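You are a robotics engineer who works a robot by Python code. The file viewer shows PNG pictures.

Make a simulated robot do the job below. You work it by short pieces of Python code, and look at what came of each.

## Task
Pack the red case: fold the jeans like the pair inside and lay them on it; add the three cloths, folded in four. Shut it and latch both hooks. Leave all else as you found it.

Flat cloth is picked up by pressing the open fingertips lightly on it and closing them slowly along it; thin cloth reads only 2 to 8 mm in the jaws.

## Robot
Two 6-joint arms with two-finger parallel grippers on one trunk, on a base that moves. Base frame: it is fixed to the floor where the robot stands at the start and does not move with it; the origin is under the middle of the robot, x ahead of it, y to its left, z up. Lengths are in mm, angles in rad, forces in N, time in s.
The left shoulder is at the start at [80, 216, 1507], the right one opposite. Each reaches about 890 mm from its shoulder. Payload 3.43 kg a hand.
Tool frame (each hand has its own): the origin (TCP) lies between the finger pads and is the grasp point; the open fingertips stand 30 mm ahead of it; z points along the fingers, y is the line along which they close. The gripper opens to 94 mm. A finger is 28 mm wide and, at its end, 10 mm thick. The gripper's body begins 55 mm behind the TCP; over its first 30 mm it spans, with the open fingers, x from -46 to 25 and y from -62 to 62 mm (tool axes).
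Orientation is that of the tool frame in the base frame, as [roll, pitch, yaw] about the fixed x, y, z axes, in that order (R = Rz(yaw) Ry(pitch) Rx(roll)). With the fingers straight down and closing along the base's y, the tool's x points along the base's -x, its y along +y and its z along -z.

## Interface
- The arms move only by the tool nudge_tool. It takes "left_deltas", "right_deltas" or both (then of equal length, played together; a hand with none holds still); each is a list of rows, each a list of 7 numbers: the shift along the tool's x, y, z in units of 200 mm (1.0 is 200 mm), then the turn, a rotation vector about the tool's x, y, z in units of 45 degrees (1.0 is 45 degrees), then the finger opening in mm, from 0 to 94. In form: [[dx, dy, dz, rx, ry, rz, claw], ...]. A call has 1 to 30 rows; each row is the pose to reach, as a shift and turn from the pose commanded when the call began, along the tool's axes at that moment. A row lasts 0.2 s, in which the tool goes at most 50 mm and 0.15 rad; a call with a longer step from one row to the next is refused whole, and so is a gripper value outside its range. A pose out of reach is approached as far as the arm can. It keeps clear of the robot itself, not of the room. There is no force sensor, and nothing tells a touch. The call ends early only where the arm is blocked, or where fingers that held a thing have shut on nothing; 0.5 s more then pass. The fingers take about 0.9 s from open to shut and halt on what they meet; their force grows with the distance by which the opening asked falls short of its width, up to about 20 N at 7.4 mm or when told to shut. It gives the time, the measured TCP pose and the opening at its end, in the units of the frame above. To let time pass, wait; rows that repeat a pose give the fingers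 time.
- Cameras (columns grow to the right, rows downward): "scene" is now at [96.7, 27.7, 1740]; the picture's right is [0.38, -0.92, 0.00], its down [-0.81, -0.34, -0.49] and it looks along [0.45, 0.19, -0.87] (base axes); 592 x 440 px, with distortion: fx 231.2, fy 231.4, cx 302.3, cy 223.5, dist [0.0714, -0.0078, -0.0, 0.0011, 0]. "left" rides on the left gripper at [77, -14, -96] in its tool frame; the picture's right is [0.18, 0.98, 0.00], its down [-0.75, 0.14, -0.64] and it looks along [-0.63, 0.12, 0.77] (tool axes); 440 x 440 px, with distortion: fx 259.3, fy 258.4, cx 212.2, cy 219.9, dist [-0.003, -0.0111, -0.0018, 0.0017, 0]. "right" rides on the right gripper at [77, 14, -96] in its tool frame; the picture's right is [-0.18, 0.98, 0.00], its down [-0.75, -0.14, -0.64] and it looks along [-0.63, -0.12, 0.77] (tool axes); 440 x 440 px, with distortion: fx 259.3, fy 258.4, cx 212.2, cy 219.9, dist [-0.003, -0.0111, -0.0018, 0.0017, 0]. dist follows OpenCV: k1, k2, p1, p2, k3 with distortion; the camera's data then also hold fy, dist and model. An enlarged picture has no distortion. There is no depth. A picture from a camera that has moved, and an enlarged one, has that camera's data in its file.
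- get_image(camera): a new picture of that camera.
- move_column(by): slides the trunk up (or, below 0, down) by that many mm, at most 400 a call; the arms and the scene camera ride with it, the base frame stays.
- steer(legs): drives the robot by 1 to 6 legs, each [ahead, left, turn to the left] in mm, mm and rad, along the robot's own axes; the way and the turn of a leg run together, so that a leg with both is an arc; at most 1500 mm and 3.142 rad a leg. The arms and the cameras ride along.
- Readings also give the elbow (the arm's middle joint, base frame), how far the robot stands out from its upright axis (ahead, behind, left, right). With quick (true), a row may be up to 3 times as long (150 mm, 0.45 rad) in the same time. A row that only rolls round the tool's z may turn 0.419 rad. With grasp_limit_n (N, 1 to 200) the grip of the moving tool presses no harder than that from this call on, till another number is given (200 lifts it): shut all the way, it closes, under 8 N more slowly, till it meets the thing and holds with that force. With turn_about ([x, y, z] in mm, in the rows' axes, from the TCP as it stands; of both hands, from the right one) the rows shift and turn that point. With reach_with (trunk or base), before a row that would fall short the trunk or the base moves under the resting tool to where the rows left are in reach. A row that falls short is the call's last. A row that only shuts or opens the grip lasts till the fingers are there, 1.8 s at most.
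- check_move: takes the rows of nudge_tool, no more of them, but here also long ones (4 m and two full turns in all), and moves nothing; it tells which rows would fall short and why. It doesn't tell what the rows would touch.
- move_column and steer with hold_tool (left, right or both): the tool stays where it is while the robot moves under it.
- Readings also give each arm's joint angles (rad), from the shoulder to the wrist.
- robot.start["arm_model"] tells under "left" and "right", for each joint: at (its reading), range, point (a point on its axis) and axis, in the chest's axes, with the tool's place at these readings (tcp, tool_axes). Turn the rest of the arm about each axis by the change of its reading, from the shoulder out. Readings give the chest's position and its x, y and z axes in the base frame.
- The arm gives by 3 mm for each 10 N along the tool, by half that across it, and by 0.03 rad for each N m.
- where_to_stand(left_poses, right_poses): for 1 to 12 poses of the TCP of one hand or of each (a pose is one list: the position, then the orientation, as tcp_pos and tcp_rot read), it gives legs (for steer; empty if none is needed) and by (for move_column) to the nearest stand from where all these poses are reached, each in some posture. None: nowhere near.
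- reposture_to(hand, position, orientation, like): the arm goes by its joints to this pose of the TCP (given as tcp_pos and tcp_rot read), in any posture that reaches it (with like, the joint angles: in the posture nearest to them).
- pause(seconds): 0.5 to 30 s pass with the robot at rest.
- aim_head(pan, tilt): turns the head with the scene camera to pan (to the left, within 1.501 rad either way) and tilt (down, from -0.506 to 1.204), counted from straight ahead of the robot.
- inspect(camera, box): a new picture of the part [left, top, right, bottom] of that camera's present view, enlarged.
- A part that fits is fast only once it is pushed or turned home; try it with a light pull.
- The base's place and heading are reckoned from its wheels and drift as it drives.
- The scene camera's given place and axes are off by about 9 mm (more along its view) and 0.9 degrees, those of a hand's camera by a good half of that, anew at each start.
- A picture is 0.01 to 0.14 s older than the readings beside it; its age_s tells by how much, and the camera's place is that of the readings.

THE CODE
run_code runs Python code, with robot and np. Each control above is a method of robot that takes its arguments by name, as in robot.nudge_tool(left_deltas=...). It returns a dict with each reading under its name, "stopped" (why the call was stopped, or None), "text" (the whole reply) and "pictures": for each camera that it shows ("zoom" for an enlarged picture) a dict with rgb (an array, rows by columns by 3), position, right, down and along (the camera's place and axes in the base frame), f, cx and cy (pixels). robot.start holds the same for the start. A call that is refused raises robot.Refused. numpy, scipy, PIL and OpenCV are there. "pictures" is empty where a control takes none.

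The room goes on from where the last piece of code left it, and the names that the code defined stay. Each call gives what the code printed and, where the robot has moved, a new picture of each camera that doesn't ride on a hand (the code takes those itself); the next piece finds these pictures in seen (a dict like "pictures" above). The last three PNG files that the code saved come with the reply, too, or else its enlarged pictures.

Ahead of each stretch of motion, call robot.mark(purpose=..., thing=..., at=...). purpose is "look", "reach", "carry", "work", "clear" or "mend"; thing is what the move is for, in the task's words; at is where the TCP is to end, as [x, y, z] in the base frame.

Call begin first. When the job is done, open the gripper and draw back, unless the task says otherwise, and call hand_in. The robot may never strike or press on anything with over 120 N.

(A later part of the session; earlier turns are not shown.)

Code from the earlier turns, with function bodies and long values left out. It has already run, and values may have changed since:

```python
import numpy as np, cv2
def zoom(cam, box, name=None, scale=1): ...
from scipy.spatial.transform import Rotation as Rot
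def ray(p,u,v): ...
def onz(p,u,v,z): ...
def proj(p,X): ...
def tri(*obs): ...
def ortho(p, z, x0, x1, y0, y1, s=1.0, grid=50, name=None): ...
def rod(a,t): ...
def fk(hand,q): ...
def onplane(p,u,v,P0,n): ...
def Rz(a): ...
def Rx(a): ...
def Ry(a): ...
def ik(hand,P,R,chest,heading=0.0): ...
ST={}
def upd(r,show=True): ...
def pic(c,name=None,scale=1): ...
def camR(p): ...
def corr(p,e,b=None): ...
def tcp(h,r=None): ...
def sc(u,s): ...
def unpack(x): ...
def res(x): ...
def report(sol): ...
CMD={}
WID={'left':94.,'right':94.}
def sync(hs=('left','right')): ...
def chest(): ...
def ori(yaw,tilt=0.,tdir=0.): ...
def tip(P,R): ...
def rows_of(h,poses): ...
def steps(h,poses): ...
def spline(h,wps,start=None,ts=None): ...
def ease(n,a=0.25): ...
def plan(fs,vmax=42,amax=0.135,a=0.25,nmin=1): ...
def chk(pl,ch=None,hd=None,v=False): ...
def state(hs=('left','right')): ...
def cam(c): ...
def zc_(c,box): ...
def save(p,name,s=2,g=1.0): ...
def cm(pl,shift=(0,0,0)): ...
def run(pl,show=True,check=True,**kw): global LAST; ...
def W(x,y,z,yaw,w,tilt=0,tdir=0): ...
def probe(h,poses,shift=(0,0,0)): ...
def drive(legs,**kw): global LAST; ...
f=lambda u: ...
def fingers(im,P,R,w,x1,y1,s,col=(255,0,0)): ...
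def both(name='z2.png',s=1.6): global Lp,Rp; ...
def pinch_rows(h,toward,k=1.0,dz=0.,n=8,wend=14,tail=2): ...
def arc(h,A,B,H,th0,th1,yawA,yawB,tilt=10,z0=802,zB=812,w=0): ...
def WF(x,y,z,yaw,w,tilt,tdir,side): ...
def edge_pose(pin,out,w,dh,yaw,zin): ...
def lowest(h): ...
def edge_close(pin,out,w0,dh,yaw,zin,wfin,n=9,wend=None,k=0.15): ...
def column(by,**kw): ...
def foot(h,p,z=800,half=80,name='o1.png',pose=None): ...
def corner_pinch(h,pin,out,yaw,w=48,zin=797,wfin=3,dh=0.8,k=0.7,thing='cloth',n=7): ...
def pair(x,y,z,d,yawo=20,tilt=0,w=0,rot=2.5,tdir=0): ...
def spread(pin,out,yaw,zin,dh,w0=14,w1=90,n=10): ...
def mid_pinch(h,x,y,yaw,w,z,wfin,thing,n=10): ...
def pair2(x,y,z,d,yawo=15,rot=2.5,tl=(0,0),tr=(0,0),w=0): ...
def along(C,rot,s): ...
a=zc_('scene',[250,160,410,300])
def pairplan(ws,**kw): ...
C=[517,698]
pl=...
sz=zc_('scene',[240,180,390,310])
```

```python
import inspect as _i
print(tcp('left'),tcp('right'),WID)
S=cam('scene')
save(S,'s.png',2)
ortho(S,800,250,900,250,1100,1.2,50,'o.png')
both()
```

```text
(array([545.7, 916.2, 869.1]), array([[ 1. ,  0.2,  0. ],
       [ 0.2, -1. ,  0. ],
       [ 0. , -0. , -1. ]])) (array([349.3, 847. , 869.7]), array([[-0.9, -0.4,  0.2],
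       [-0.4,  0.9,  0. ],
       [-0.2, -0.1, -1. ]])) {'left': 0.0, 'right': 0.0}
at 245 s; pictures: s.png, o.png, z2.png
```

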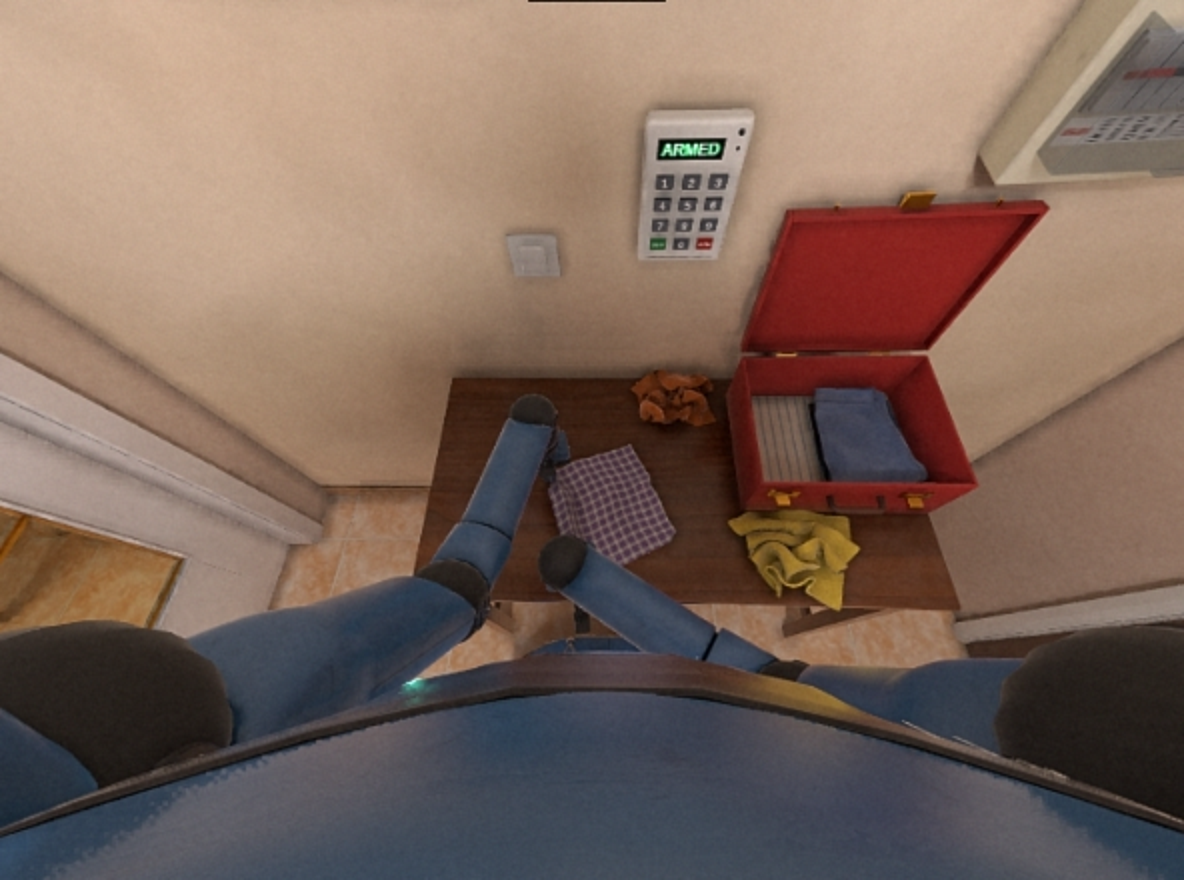

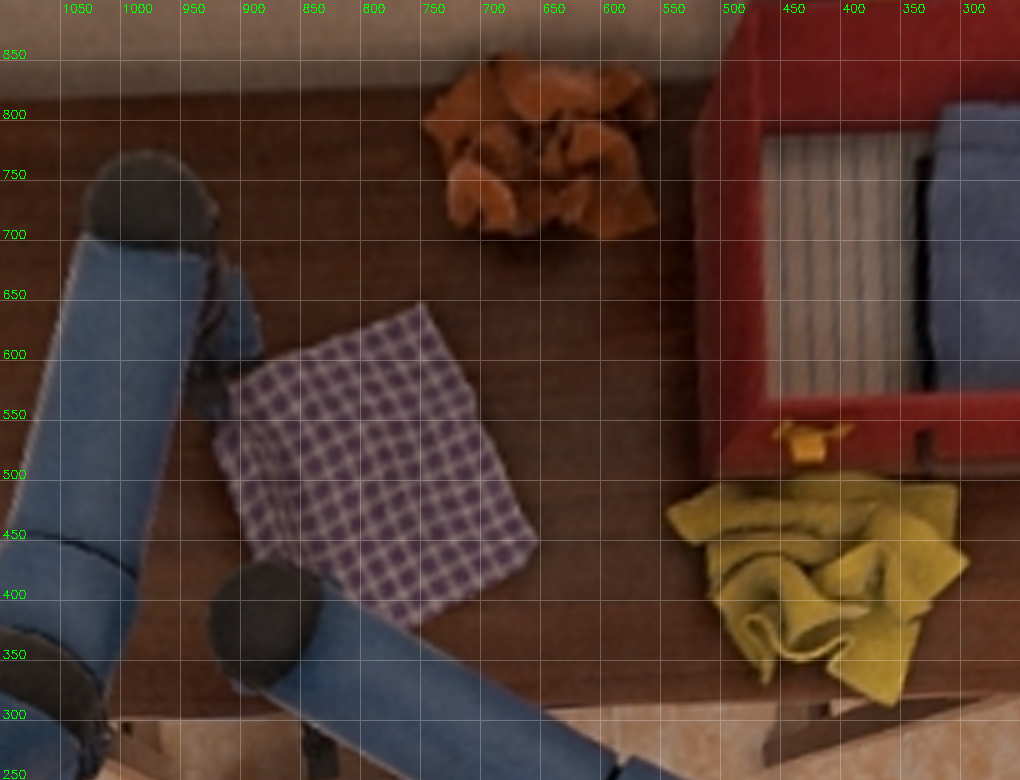

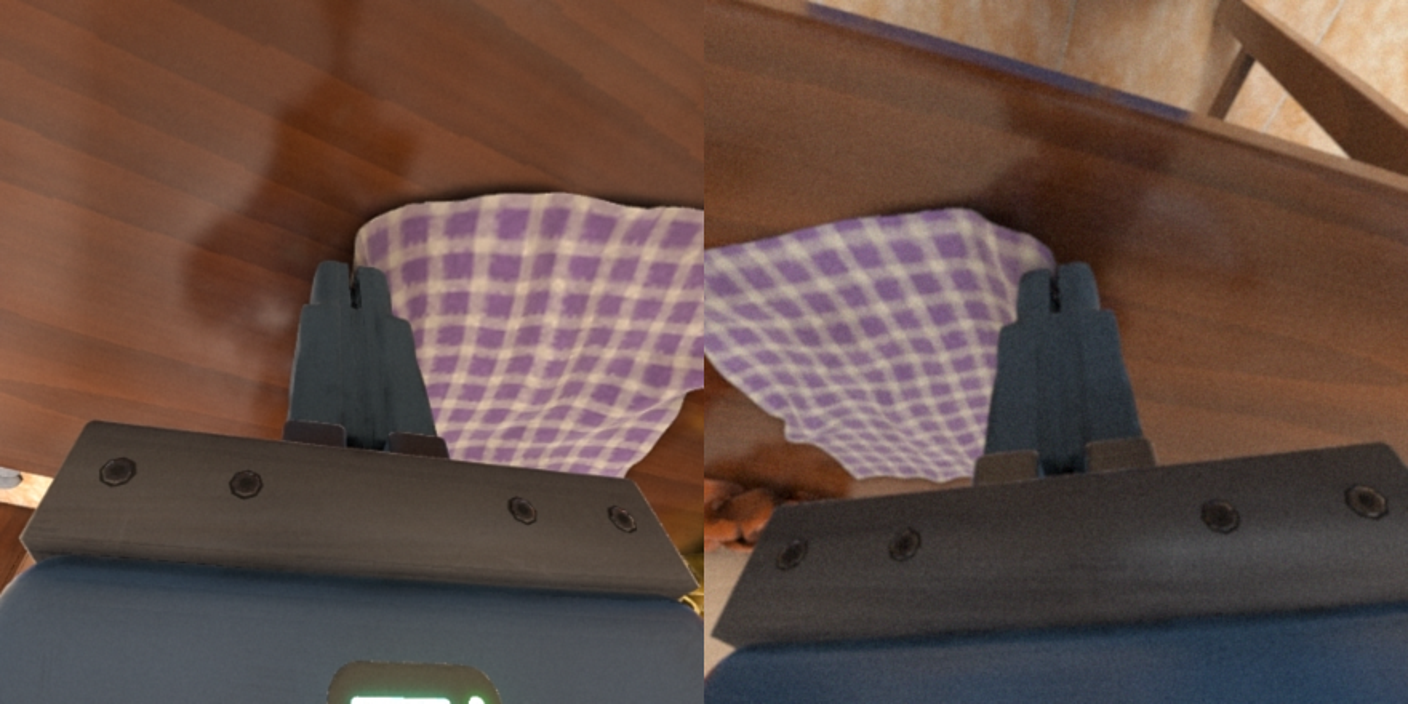

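```python
Z=zc_('scene',[265,210,350,295])
ortho(Z,800,330,690,620,980,2.5,20,'o.png')
print(ST['left_joint angles'],ST['right_joint angles'],chest())
for h in CMD: print(h,CMD[h][0]+30*CMD[h][1][:,2])
```

```text
[-0.218, 0.23, 0.0, 1.194, -0.002, -1.422, -2.71] [-0.99, -0.049, 0.0, 1.527, -0.154, -1.386, 0.592] (array([  53. ,  775.3, 1501.6]), 0.03600604505890435)
left [545.2 915.8 840. ]
right [355.4 846.7 840. ]
at 245 s; pictures: o.png
```

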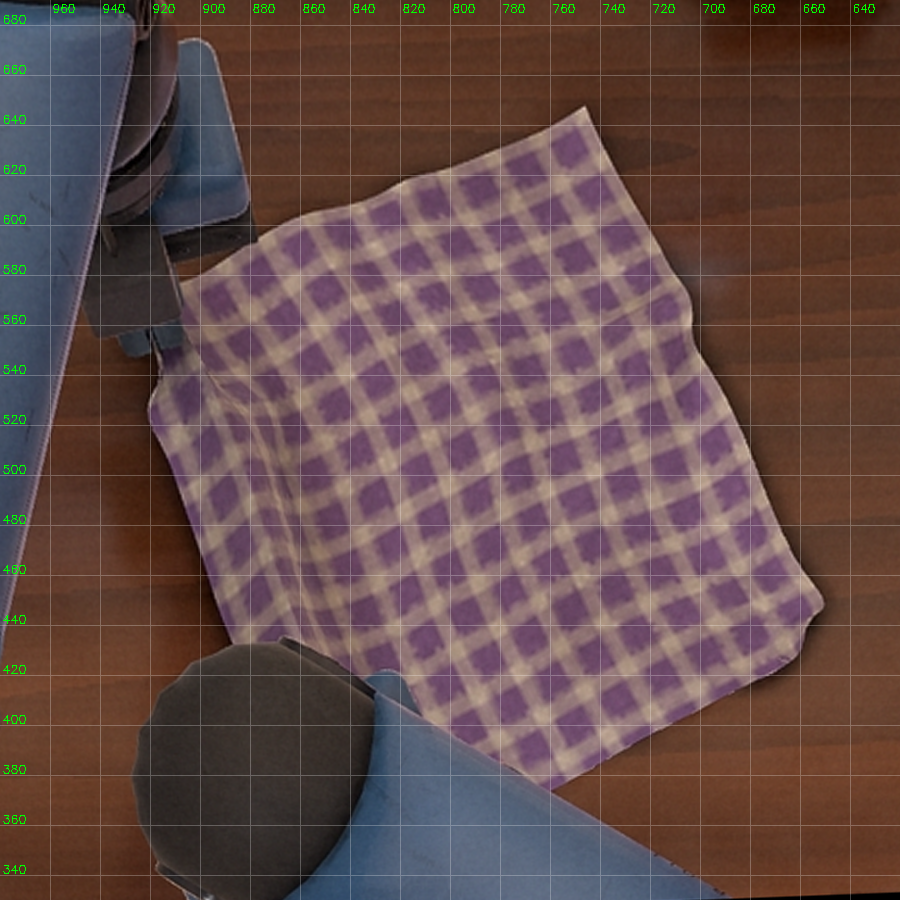

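```python
C=[540,697.5]; rot=-65.6
def PP(s,z,r=rot,tl=0,tr=10,d=202,w=0,C=C): return pair2(*along(C,r,s),z,d,6,r,(tl,-10),(tr,0),w)
ws=[PP(168,872,-68,3,10),PP(120,884,-66.5,8,8),PP(70,866,rot,11,6),PP(36,836,rot,12,4),PP(17,814,rot,12,3)]
pl=pairplan(ws,vmax=28)
chk(pl,v=True); cm(pl)
for h in pl: print(h,pl[h][-1][0]+30*pl[h][-1][1][:,2])
```

```text
left n 11 min margin 0.27 at 10 max dq 0.23 min elbow z 1158 q end [-0.51, 0.7, 0.0, 0.3, -0.09, -0.8, -2.3]
[0.3, 0.32, 0.37, 0.42, 0.48, 0.53, 0.58, 0.62, 0.66, 0.49, 0.27]
right n 11 min margin 0.49 at 4 max dq 0.1 min elbow z 1138 q end [-0.32, -0.1, 0.0, 1.5, -0.02, -1.36, -0.17]
[0.6, 0.57, 0.54, 0.51, 0.49, 0.5, 0.53, 0.56, 0.6, 0.63, 0.65]
check: every row is in reach
left [625.  754.7 814. ]
right [441.  671.3 814. ]
at 245 s; pictures: scene
```

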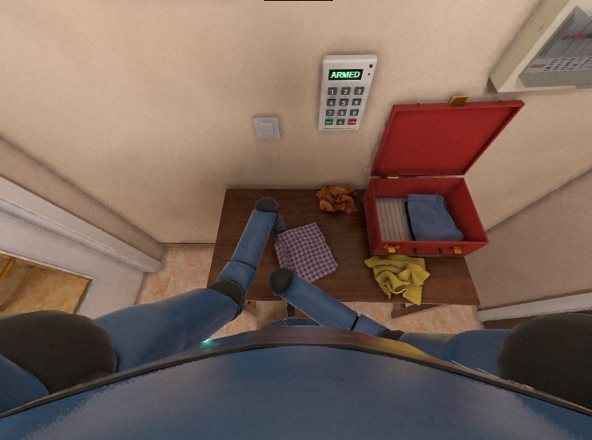

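```python
ws=[PP(168,872,-68,3,10),PP(120,884,-66.5,8,8),PP(70,866,rot,12,6),PP(36,836,rot,14,4),PP(17,814,rot,14,3)]
pl=pairplan(ws,vmax=24)
robot.mark(purpose='work',thing='purple cloth',at=list(ws[-1]['left'][0]))
run(pl)
Z=zc_('scene',[275,210,360,295])
ortho(Z,802,350,710,600,960,2.5,20,'o.png')
both()
```

```text
left tcp [618.  756.7 842.5] err [ 0.2  0.7 -0.6] rot err 0.002 w 1.9 t 247.7
right tcp [438.3 671.3 844. ] err [-1.1  0.   0. ] rot err 0.007 w 1.5 t 247.7
at 248 s; pictures: scene, o.png, z2.png
```

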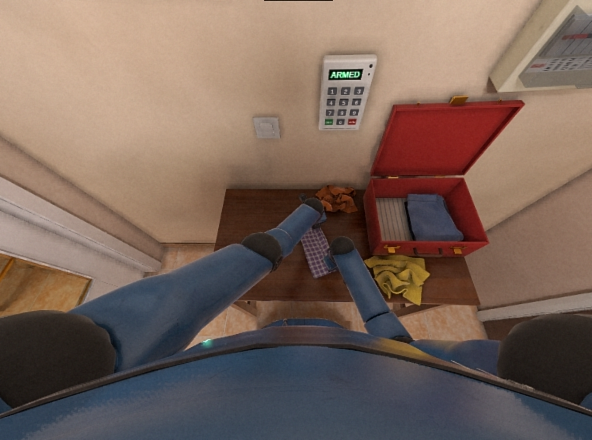

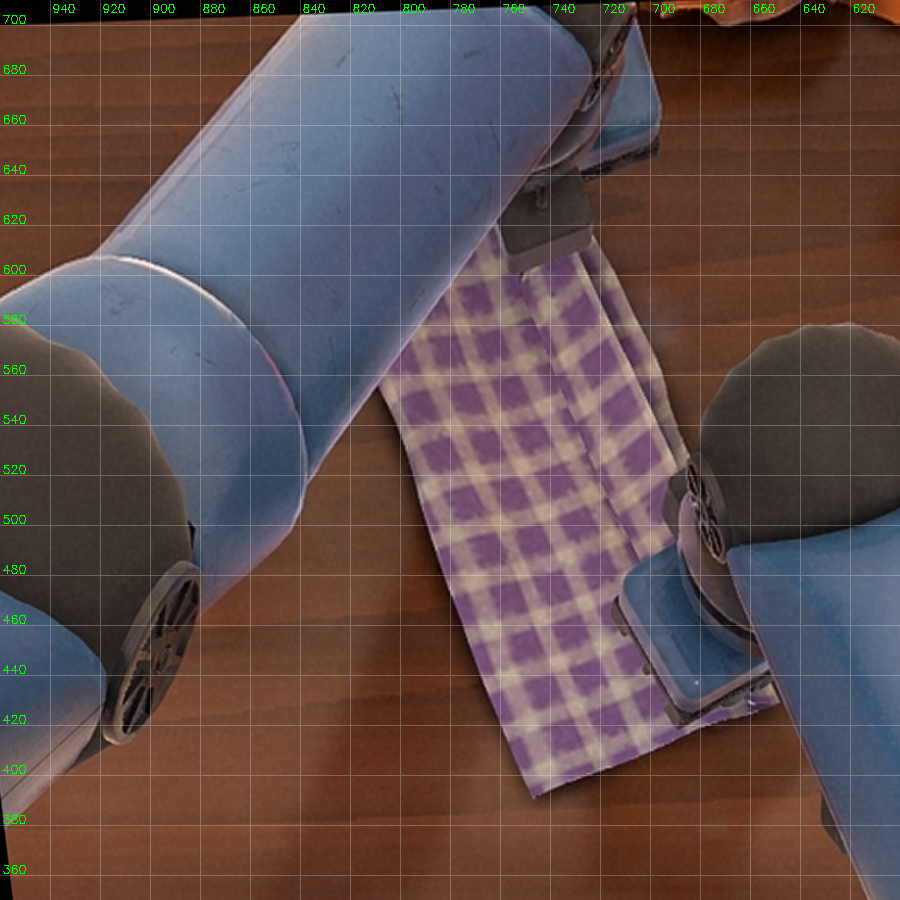

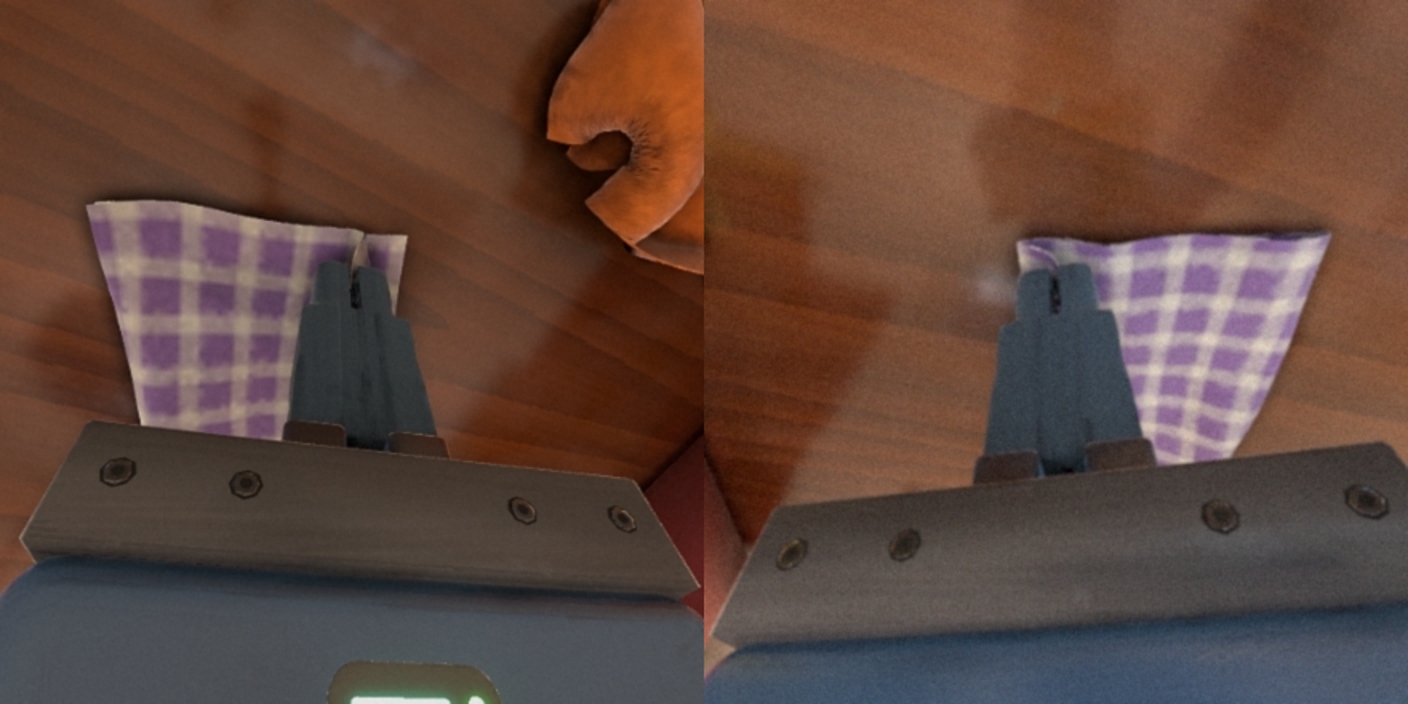

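```python
a=foot('left',zc_('left',[30,80,300,350]),801,80,None); b=foot('right',zc_('right',[160,80,430,350]),801,80,None)
save(np.hstack([a,b]),'o1.png',1)
Z2=zc_('scene',[295,220,345,285]); save(Z2,'z.png',1.6)
```

```text
at 248 s; pictures: o1.png, z.png
```

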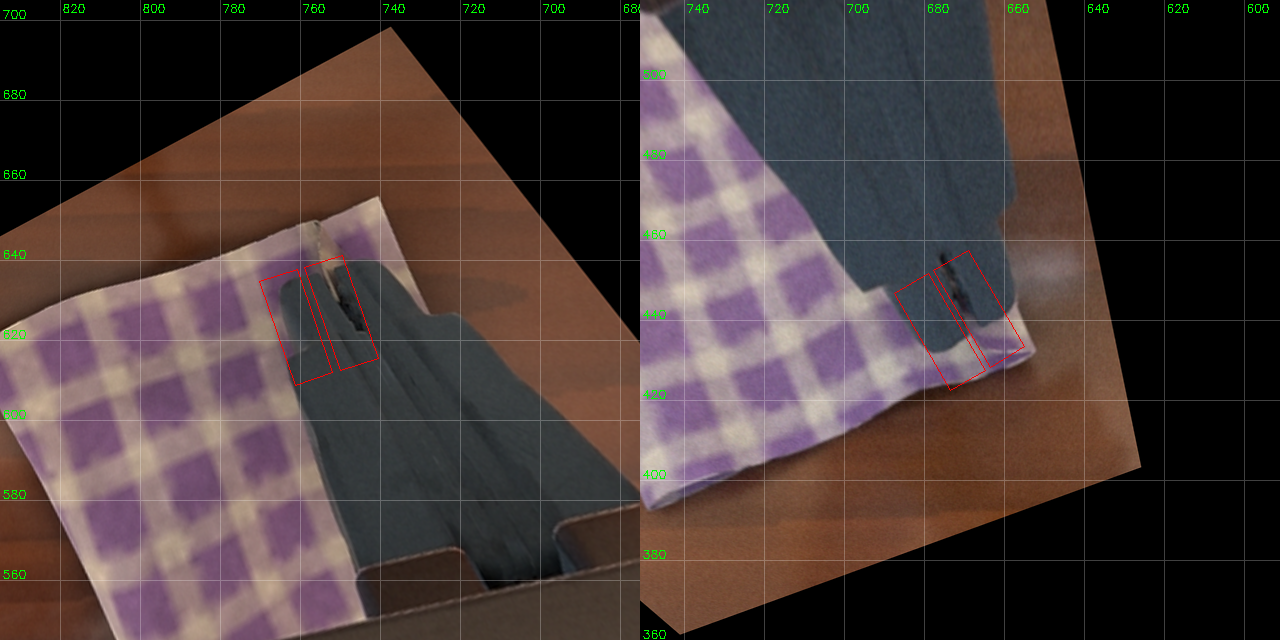

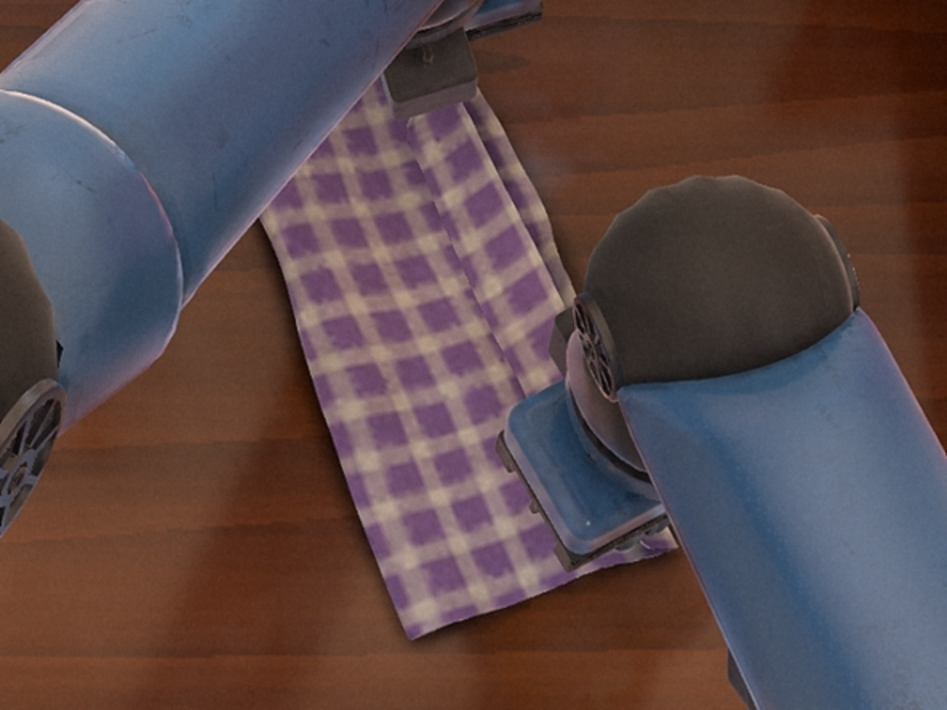

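```python
def PZ(s,zl,zr,w,tl=14,tr=3):
    a=PP(s,zl,rot,tl,tr,w=w); b=PP(s,zr,rot,tl,tr,w=w); return {'left':a['left'],'right':b['right']}
seq=[PZ(16,812,809.5,0),PZ(12,812,809.5,12),PZ(7,812,809.5,22),PZ(4,812,809.5,26),PZ(-4,811.5,809,26),PZ(-13,811.5,809,26),PZ(-22,811.5,809,26),PZ(-29,815,813,26),PZ(-32,830,828,28),PZ(-30,852,850,32)]
pl={h:[q[h] for q in seq] for h in CMD}
chk(pl); cm(pl)
# pre-grasp poses for second fold
ws=[{'left':W(520,800,880,-110,36,8,0),'right':W(425,640,866,80,36,0,0)},{'left':W(400,800,872,-68,36,10,-66),'right':W(415,640,860,112,36,0,0)}]
for w in ws: chk({h:[w[h]] for h in w})
```

```text
left n 10 min margin -9 at 2 max dq 0.09 min elbow z 1232 q end [-0.57, 0.75, 0.0, 0.33, -0.11, -0.85, -2.23]
right n 10 min margin 0.54 at 9 max dq 0.08 min elbow z 1138 q end [-0.17, -0.1, 0.0, 1.62, -0.01, -1.47, -0.32]
check: left hand would fall short: row 4, 5, 6, 7, 8, 9 (row 4: the arm is stretched; short by 5.0 mm and 0.0 rad; another posture of the arm reaches the last pose; with reach_with the robot looks for a place from which the rows are in reach)
left n 1 min margin 0.56 at 0 max dq None min elbow z 1150 q end [-0.53, 0.16, 0.0, 1.41, -0.07, -1.45, -1.43]
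right n 1 min margin 0.44 at 0 max dq None min elbow z 1138 q end [-0.23, -0.16, 0.0, 1.73, -0.0, -1.57, -1.13]
left n 1 min margin 0.57 at 0 max dq None min elbow z 1138 q end [-0.58, -0.15, 0.0, 1.72, 0.1, -1.44, -0.65]
right n 1 min margin 0.46 at 0 max dq None min elbow z 1139 q end [-0.24, -0.19, 0.0, 1.74, -0.0, -1.55, -1.68]
at 248 s; pictures: scene
```

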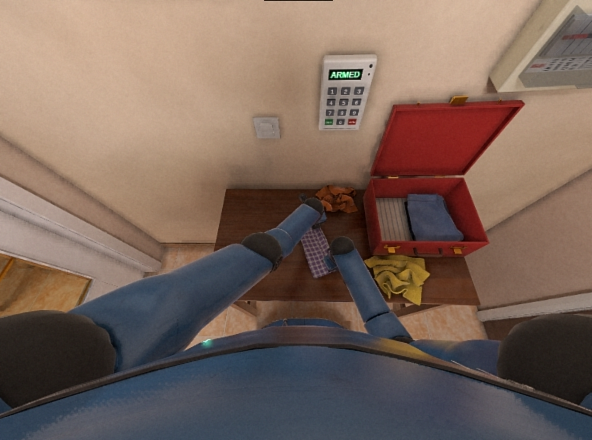

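```python
def PZ(s,zl,zr,w,lean,tl=14,tr=3):
    v=np.array([np.cos(np.radians(-10)),np.sin(np.radians(-10))])*tl+np.array([np.cos(np.radians(-70)),np.sin(np.radians(-70))])*lean
    a=pair2(*along(C,rot,s),zl,202,6,rot,(np.linalg.norm(v),np.degrees(np.arctan2(v[1],v[0]))),(tr,0),w); b=PP(s,zr,rot,tl,tr,w=w); return {'left':a['left'],'right':b['right']}
seq=[PZ(16,812.5,809.5,0,1),PZ(12,813,809.5,12,3),PZ(7,814,809.5,22,5),PZ(4,814.5,809.5,26,7),PZ(-4,815,809,26,9),PZ(-13,815,809,26,11),PZ(-22,815.5,809,26,12),PZ(-29,819,813,26,13),PZ(-32,833,828,28,12),PZ(-28,854,850,32,9)]
pl={h:[q[h] for q in seq] for h in CMD}
chk(pl,v=True); cm(pl)
def low(P,R,w):
    return [round(min((P+R@np.array([sx*14,sy*(w/2+dy),30]))[2] for sx in(-1,1) for dy in (0,10)),1) for sy in(-1,1)]
print([low(*p) for p in pl['left']]); print([low(*p) for p in pl['right']])
```

```text
left n 10 min margin 0.28 at 7 max dq 0.2 min elbow z 1211 q end [-0.52, 0.55, 0.0, 0.7, 0.04, -0.9, -2.36]
[0.43, 0.46, 0.48, 0.51, 0.48, 0.42, 0.31, 0.28, 0.48, 0.64]
right n 10 min margin 0.54 at 9 max dq 0.08 min elbow z 1138 q end [-0.18, -0.11, 0.0, 1.63, -0.01, -1.47, -0.31]
[0.67, 0.67, 0.67, 0.67, 0.67, 0.67, 0.67, 0.66, 0.61, 0.54]
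check: every row is in reach
[[np.float64(808.2), np.float64(809.5)], [np.float64(807.3), np.float64(811.0)], [np.float64(806.8), np.float64(813.2)], [np.float64(806.1), np.float64(814.5)], [np.float64(805.8), np.float64(815.5)], [np.float64(805.1), np.float64(815.9)], [np.float64(805.2), np.float64(816.6)], [np.float64(808.3), np.float64(820.3)], [np.float64(822.4), np.float64(834.4)], [np.float64(844.0), np.float64(855.3)]]
[[np.float64(808.9), np.float64(808.6)], [np.float64(809.0), np.float64(808.4)], [np.float64(809.2), np.float64(808.3)], [np.float64(809.2), np.float64(808.3)], [np.float64(808.7), np.float64(807.8)], [np.float64(808.7), np.float64(807.8)], [np.float64(808.7), np.float64(807.8)], [np.float64(812.7), np.float64(811.8)], [np.float64(827.7), np.float64(826.7)], [np.float64(849.8), np.float64(848.7)]]
at 248 s; pictures: scene
```

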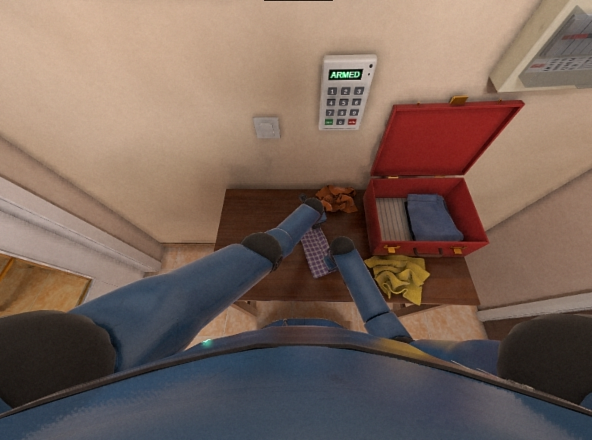

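```python
seq=[PZ(16,813,809,0,1),PZ(12,813.5,809,12,3),PZ(7,814.5,808.5,22,5),PZ(4,815.5,808.5,26,7),PZ(-4,816,808,26,9),PZ(-13,816.2,808,26,11),PZ(-22,816.7,808,26,12),PZ(-29,820,813,26,13),PZ(-31,835,828,28,12)]
pl={h:[q[h] for q in seq] for h in CMD}
endL=W(385,790,850,-67.6,36,12,-67.6); endR=edge_pose((449.9,669.1),202.4,36,2,112.4,838)
fL=spline('left',[W(610,735,870,-150,30,14,-30),W(500,790,880,-105,36,8,-50),endL],start=pl['left'][-1])
fR=spline('right',[W(455,632,850,45,32,2,0),W(440,650,852,85,36,0,0),endR],start=pl['right'][-1])
n=13
for h,f in (('left',fL),('right',fR)): pl[h]+= [f(s) for s in np.interp(np.arange(1,n+1),[0,n-3,n-2,n-1,n],[0,0.86,0.935,0.98,1])]
for h in pl: print(steps(h,pl[h]))
chk(pl)
robot.mark(purpose='clear',thing='purple cloth',at=list(seq[-1]['right'][0]))
if cm(pl):
    run({h:p[:9] for h,p in pl.items()},check=False,show=False)
    robot.mark(purpose='reach',thing='purple cloth',at=list(endR[0]))
    run({h:p[9:] for h,p in pl.items()},check=False)
    Z=zc_('scene',[275,210,360,295])
    ortho(Z,802,350,710,600,960,2.5,20,'o.png')
    both()
```

```text
(np.float64(34.75700208731813), 0.14726043408194425)
(np.float64(15.13274595042157), 0.12337010843127084)
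left n 22 min margin 0.32 at 7 max dq 0.32 min elbow z 1138 q end [-0.62, -0.17, 0.0, 1.67, 0.12, -1.33, -0.62]
right n 22 min margin 0.48 at 15 max dq 0.12 min elbow z 1138 q end [-0.29, -0.14, 0.0, 1.62, 0.0, -1.44, -1.64]
check: every row is in reach
left tcp [383.2 796.6 877.9] err [ 0.6  0.8 -1.4] rot err 0.003 w 35.7 t 253.6
right tcp [431.4 661.5 867. ] err [-0.7 -0.3 -0.2] rot err 0.004 w 35.7 t 253.6
at 254 s; pictures: scene, o.png, z2.png
```

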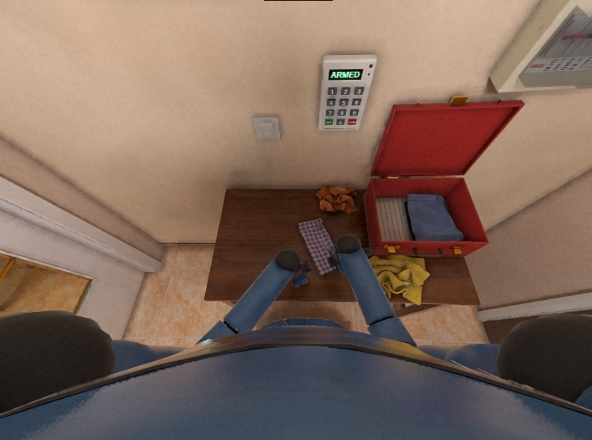

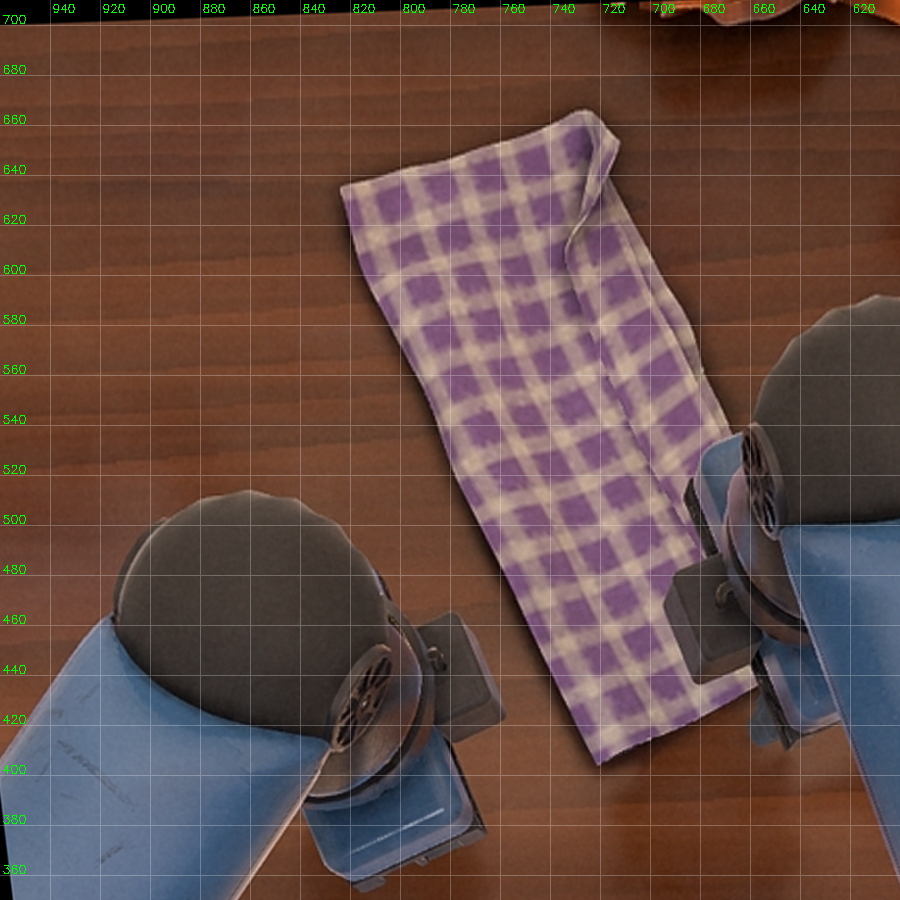

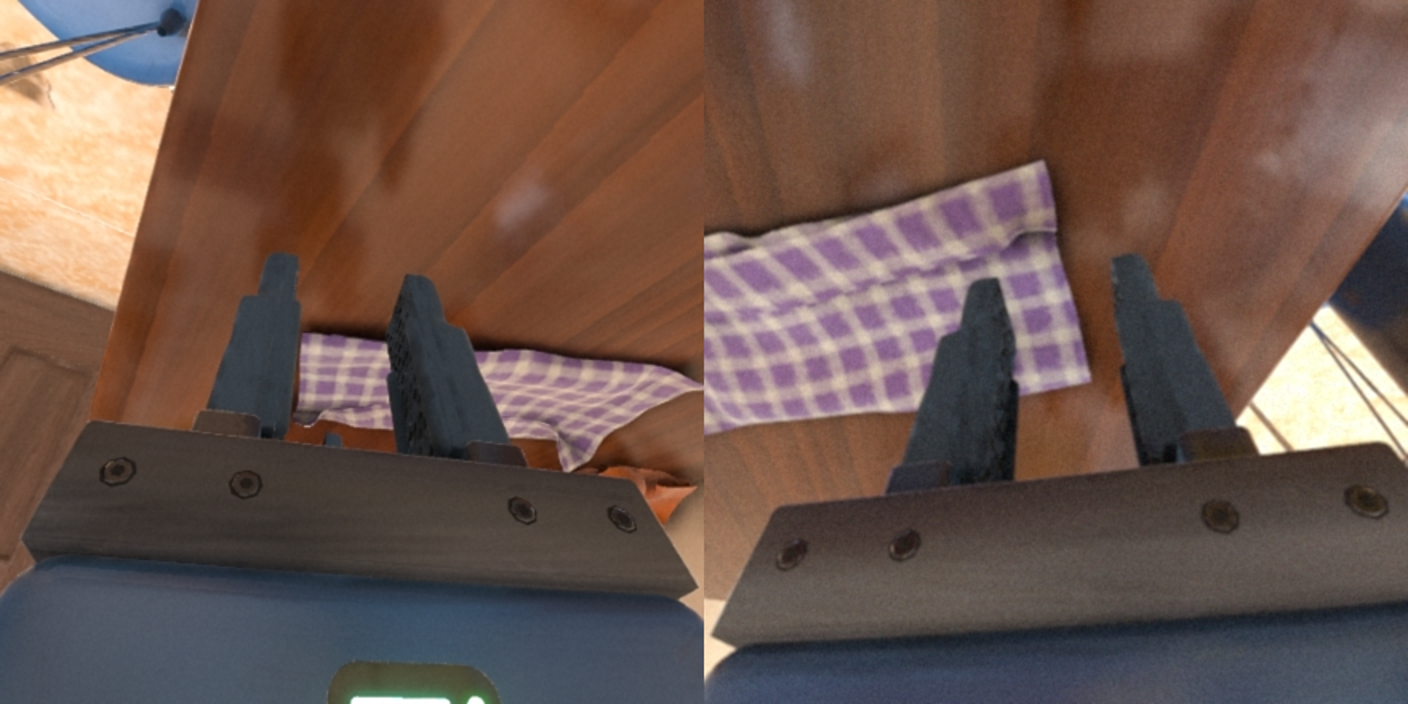

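```python
Rz_=zc_('right',[90,70,290,270]); Lz_=zc_('left',[300,200,440,340])
a=save(Rz_,'z.png',1.2); save(Lz_,'z3.png',1.2)
Z2=zc_('scene',[305,212,335,242]); save(Z2,'z4.png',1.2)
```

```text
at 254 s; pictures: z.png, z3.png, z4.png
```

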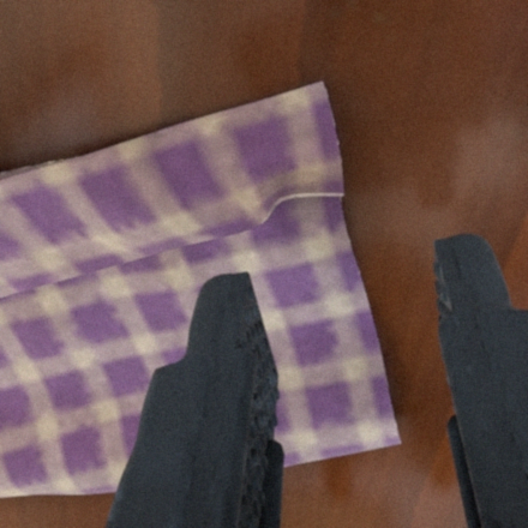

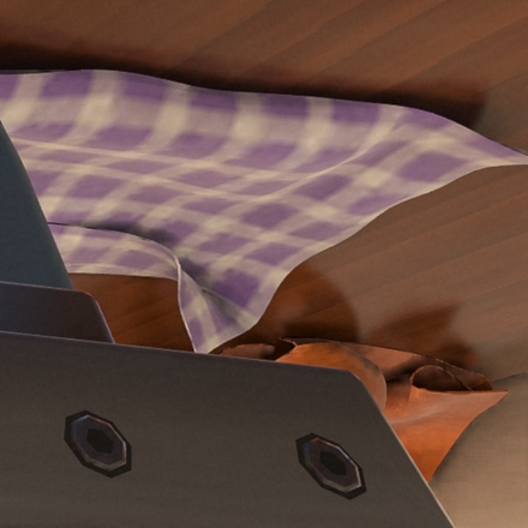

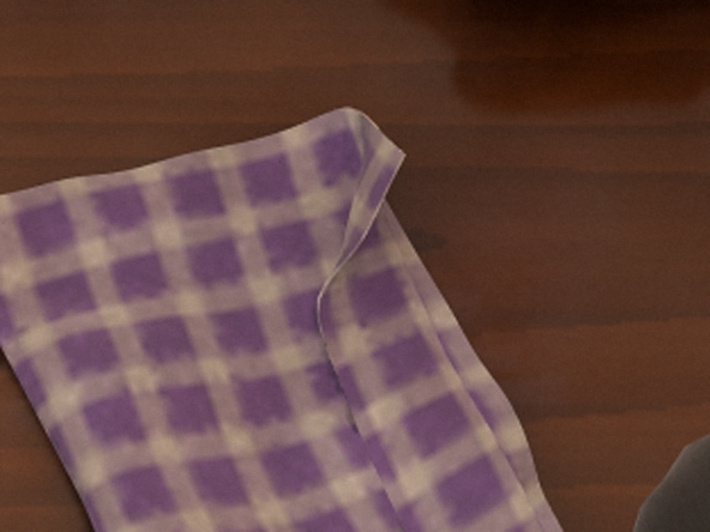

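```python
Lz2=zc_('left',[175,195,255,275]); save(Lz2,'z3.png',2)
Rz2=zc_('right',[175,110,245,180]); save(Rz2,'z.png',2)
a=foot('right',zc_('right',[60,40,300,280]),803,80,'o1.png',pose=W(450,660,803,112,36)[:2])
```

```text
at 254 s; pictures: z3.png, z.png, o1.png
```

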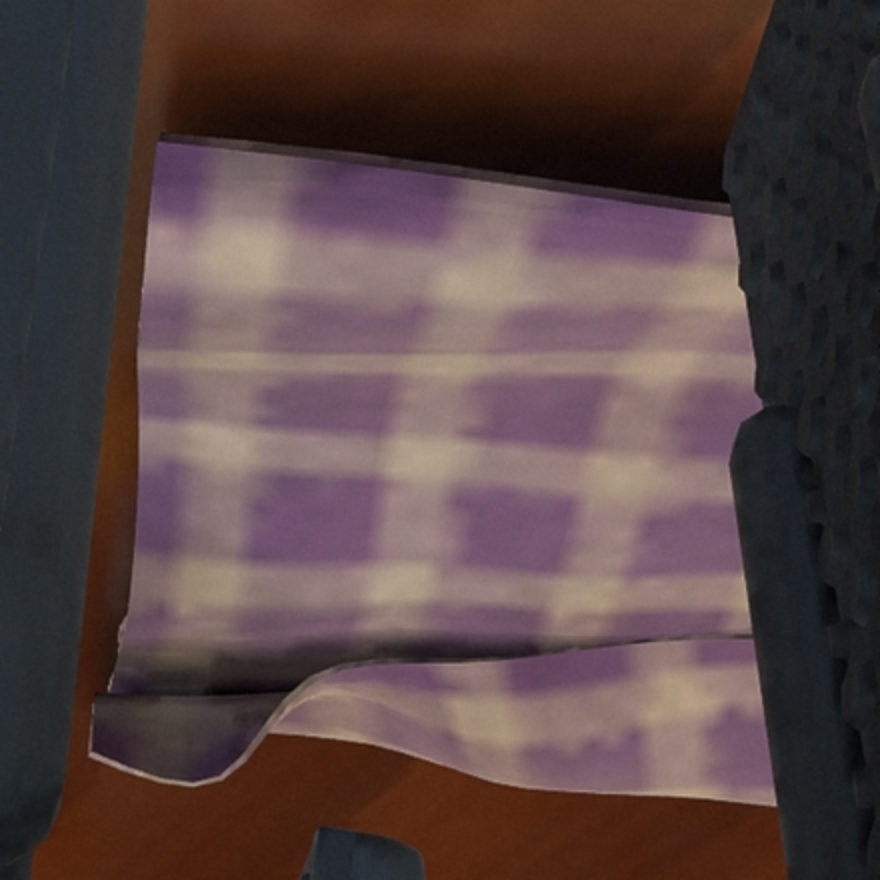

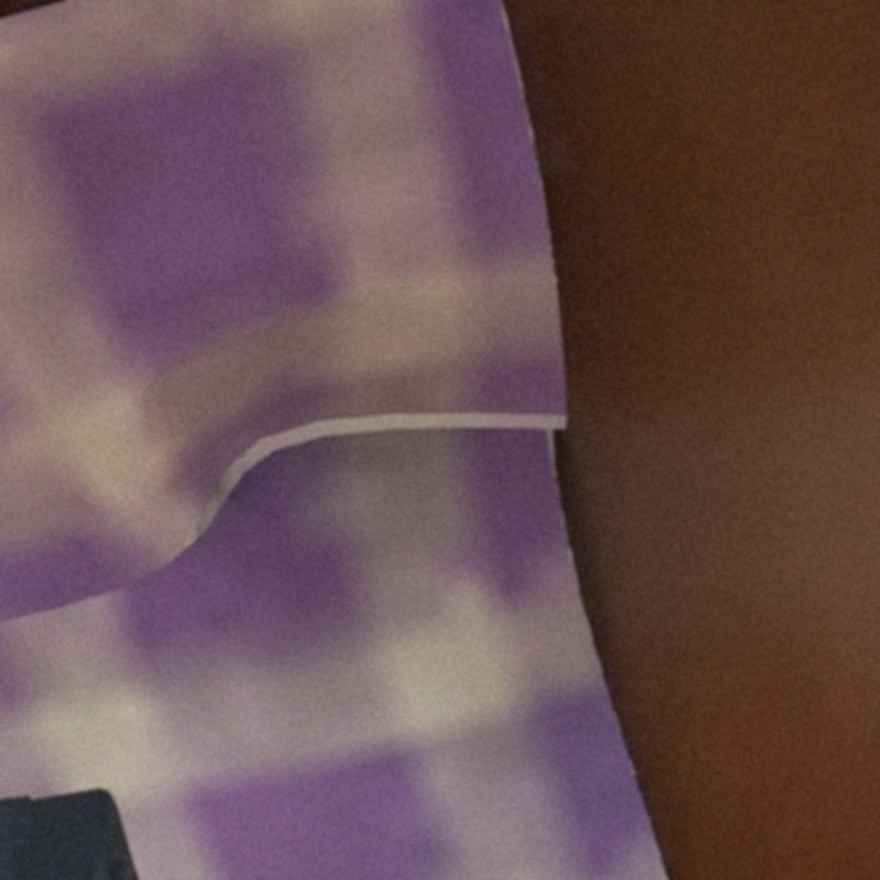

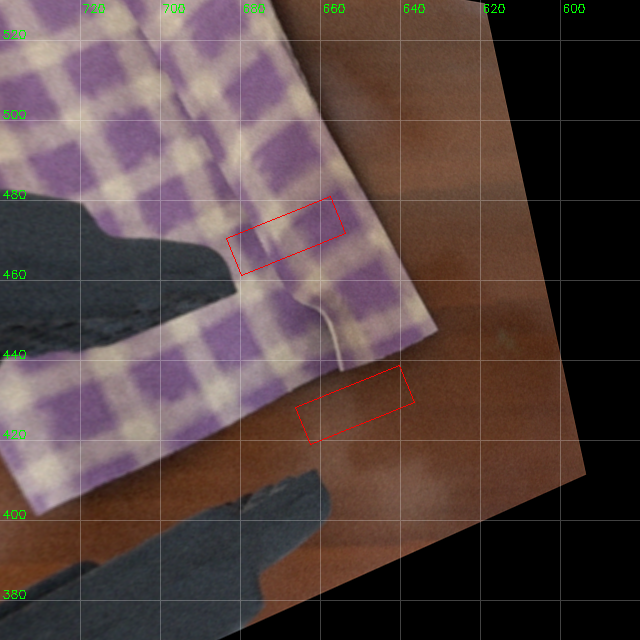

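```python
print('near tip',tri((Lz2,92/2,753/2),(Rz2,565/2,422/2)))
print('near curl end',tri((Lz2,272/2,735/2),(Rz2,200/2,535/2)))
print('bend',tri((Lz2,93/2,697/2),(Rz2,558/2,280/2)))
print('crease corner',tri((Lz2,161/2,137/2),(Rz_,399/1.2,443/1.2)))
print('far tip',tri((Lz_,197,353),(Z2,404/1.2,153/1.2)) )
print(Lz_['rgb'].shape,Z2['rgb'].shape)
print('far bend',tri((Lz_,180,262),(Z2,320/1.2,298/1.2)) )
print('far corner bend',tri((Lz_,255,320),(Z2,350/1.2,108/1.2)) )
```

```text
near tip (array([438.7, 648.5, 817.7]), [0.2, 0.2])
near curl end (array([453.8, 658.7, 815.3]), [0.1, 0.1])
bend (array([439.8, 645.3, 809.5]), [0.0, 0.0])
crease corner (array([403.5, 725.4, 808.9]), [0.1, 0.1])
far tip (array([630.1, 719.6, 851.1]), [4.9, 4.9])
(440, 440, 3) (444, 592, 3)
far bend (array([600.8, 738.8, 830.7]), [5.3, 5.3])
far corner bend (array([649.3, 733.2, 838.6]), [6.2, 6.2])
at 254 s; pictures: none, as the robot has not moved
```

```python
c0,h0=chest()
test={'left':[W(635,722,828,22,30,5,-20),W(640,725,812,22,0,5,-20),W(560,890,870,22,0),W(600,830,905,22,0),W(408,720,800,-67,36),W(408,720,808,-67,0,25,-67),W(630,810,812,-67,0,12,-67)],
      'right':[W(440,648,806,24,30),W(370,810,870,24,0),W(410,740,905,24,0),W(445,645,800,112,36),W(660,730,812,112,0,12,112)]}
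for dz in (0,-40,-60,-80):
    print(dz)
    for h in test:
        print('  ',h,[ (round(float(max(s[1] for s in ik(h,P,R,c0+[0,0,dz],h0))),2) if ik(h,P,R,c0+[0,0,dz],h0) else None) for P,R,w in test[h]])
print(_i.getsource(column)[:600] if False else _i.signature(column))
```

```text
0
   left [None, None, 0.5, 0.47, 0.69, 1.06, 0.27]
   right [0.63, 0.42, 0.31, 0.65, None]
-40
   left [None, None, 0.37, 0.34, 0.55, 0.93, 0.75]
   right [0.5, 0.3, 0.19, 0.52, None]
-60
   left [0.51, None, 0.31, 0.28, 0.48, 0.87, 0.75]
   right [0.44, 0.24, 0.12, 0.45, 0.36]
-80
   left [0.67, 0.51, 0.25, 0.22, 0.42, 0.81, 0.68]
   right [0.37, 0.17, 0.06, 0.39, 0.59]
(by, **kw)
at 254 s; pictures: none, as the robot has not moved
```

```python
robot.mark(purpose='mend',thing='purple cloth',at=[630,728,915])
column(-65,hold_tool='both'); sync(['left','right']); print(chest())
ws=[{'left':W(470,800,885,-45,34,10,-30),'right':W(436,652,846,75,32,2,0)},{'left':W(625,732,880,-5,36,12,-15),'right':W(441,650,838,18,26,3,18)}]
pl=pairplan(ws); chk(pl)
run(pl)
both()
```

```text
t 255.2 stopped: None
  left [383.5, 796.7, 878.4] [3.14, 0.208, 1.958] w 35.7 q [-0.614, -0.187, 0.0, 1.888, 0.117, -1.529, -0.6]
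  right [432.0, 661.5, 867.6] [-3.1, 0.0, -1.178] w 35.7 q [-0.29, -0.159, 0.0, 1.843, 0.002, -1.641, -1.637]
  base [55.7, 781.0, 0.037] chest [53.0, 775.3, 1437.2]
(array([  53. ,  775.3, 1437.2]), 0.03600604505890435)
left n 15 min margin 0.37 at 4 max dq 0.11 min elbow z 1073 q end [-0.54, 0.47, 0.0, 1.15, -0.05, -1.42, 0.42]
right n 15 min margin 0.33 at 5 max dq 0.13 min elbow z 1074 q end [-0.25, -0.15, 0.0, 1.84, 0.0, -1.63, -0.03]
left tcp [618.3 734.4 909.6] err [-0.7  0.8  0.3] rot err 0.006 w 35.7 t 258.8
right tcp [438.8 649.8 867.7] err [-0.7  0.3 -0.3] rot err 0.002 w 26.6 t 258.8
at 259 s; pictures: scene, z2.png
```

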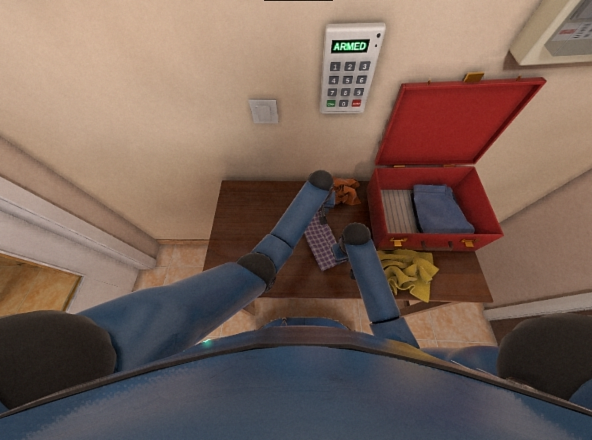

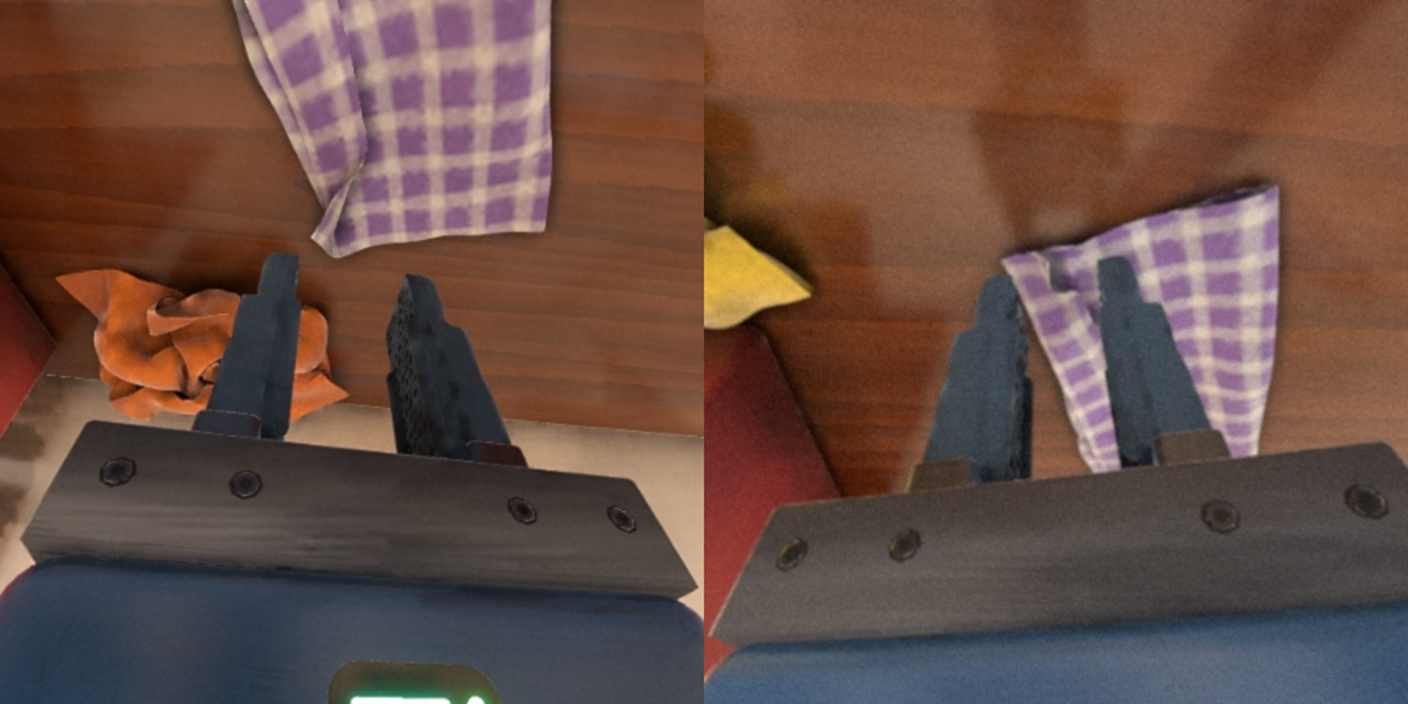

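```python
La=zc_('left',[175,90,255,170]); Ra=zc_('right',[178,135,248,205])
save(np.hstack([La['rgb'],Ra['rgb']]),'z.png',1.6)
print(proj(Ra,[438.7,648.5,817.7]),proj(Ra,[453.8,658.7,815.3]))
```

```text
[[259.1 185.8]] [[334.3 311.6]]
at 259 s; pictures: z.png
```

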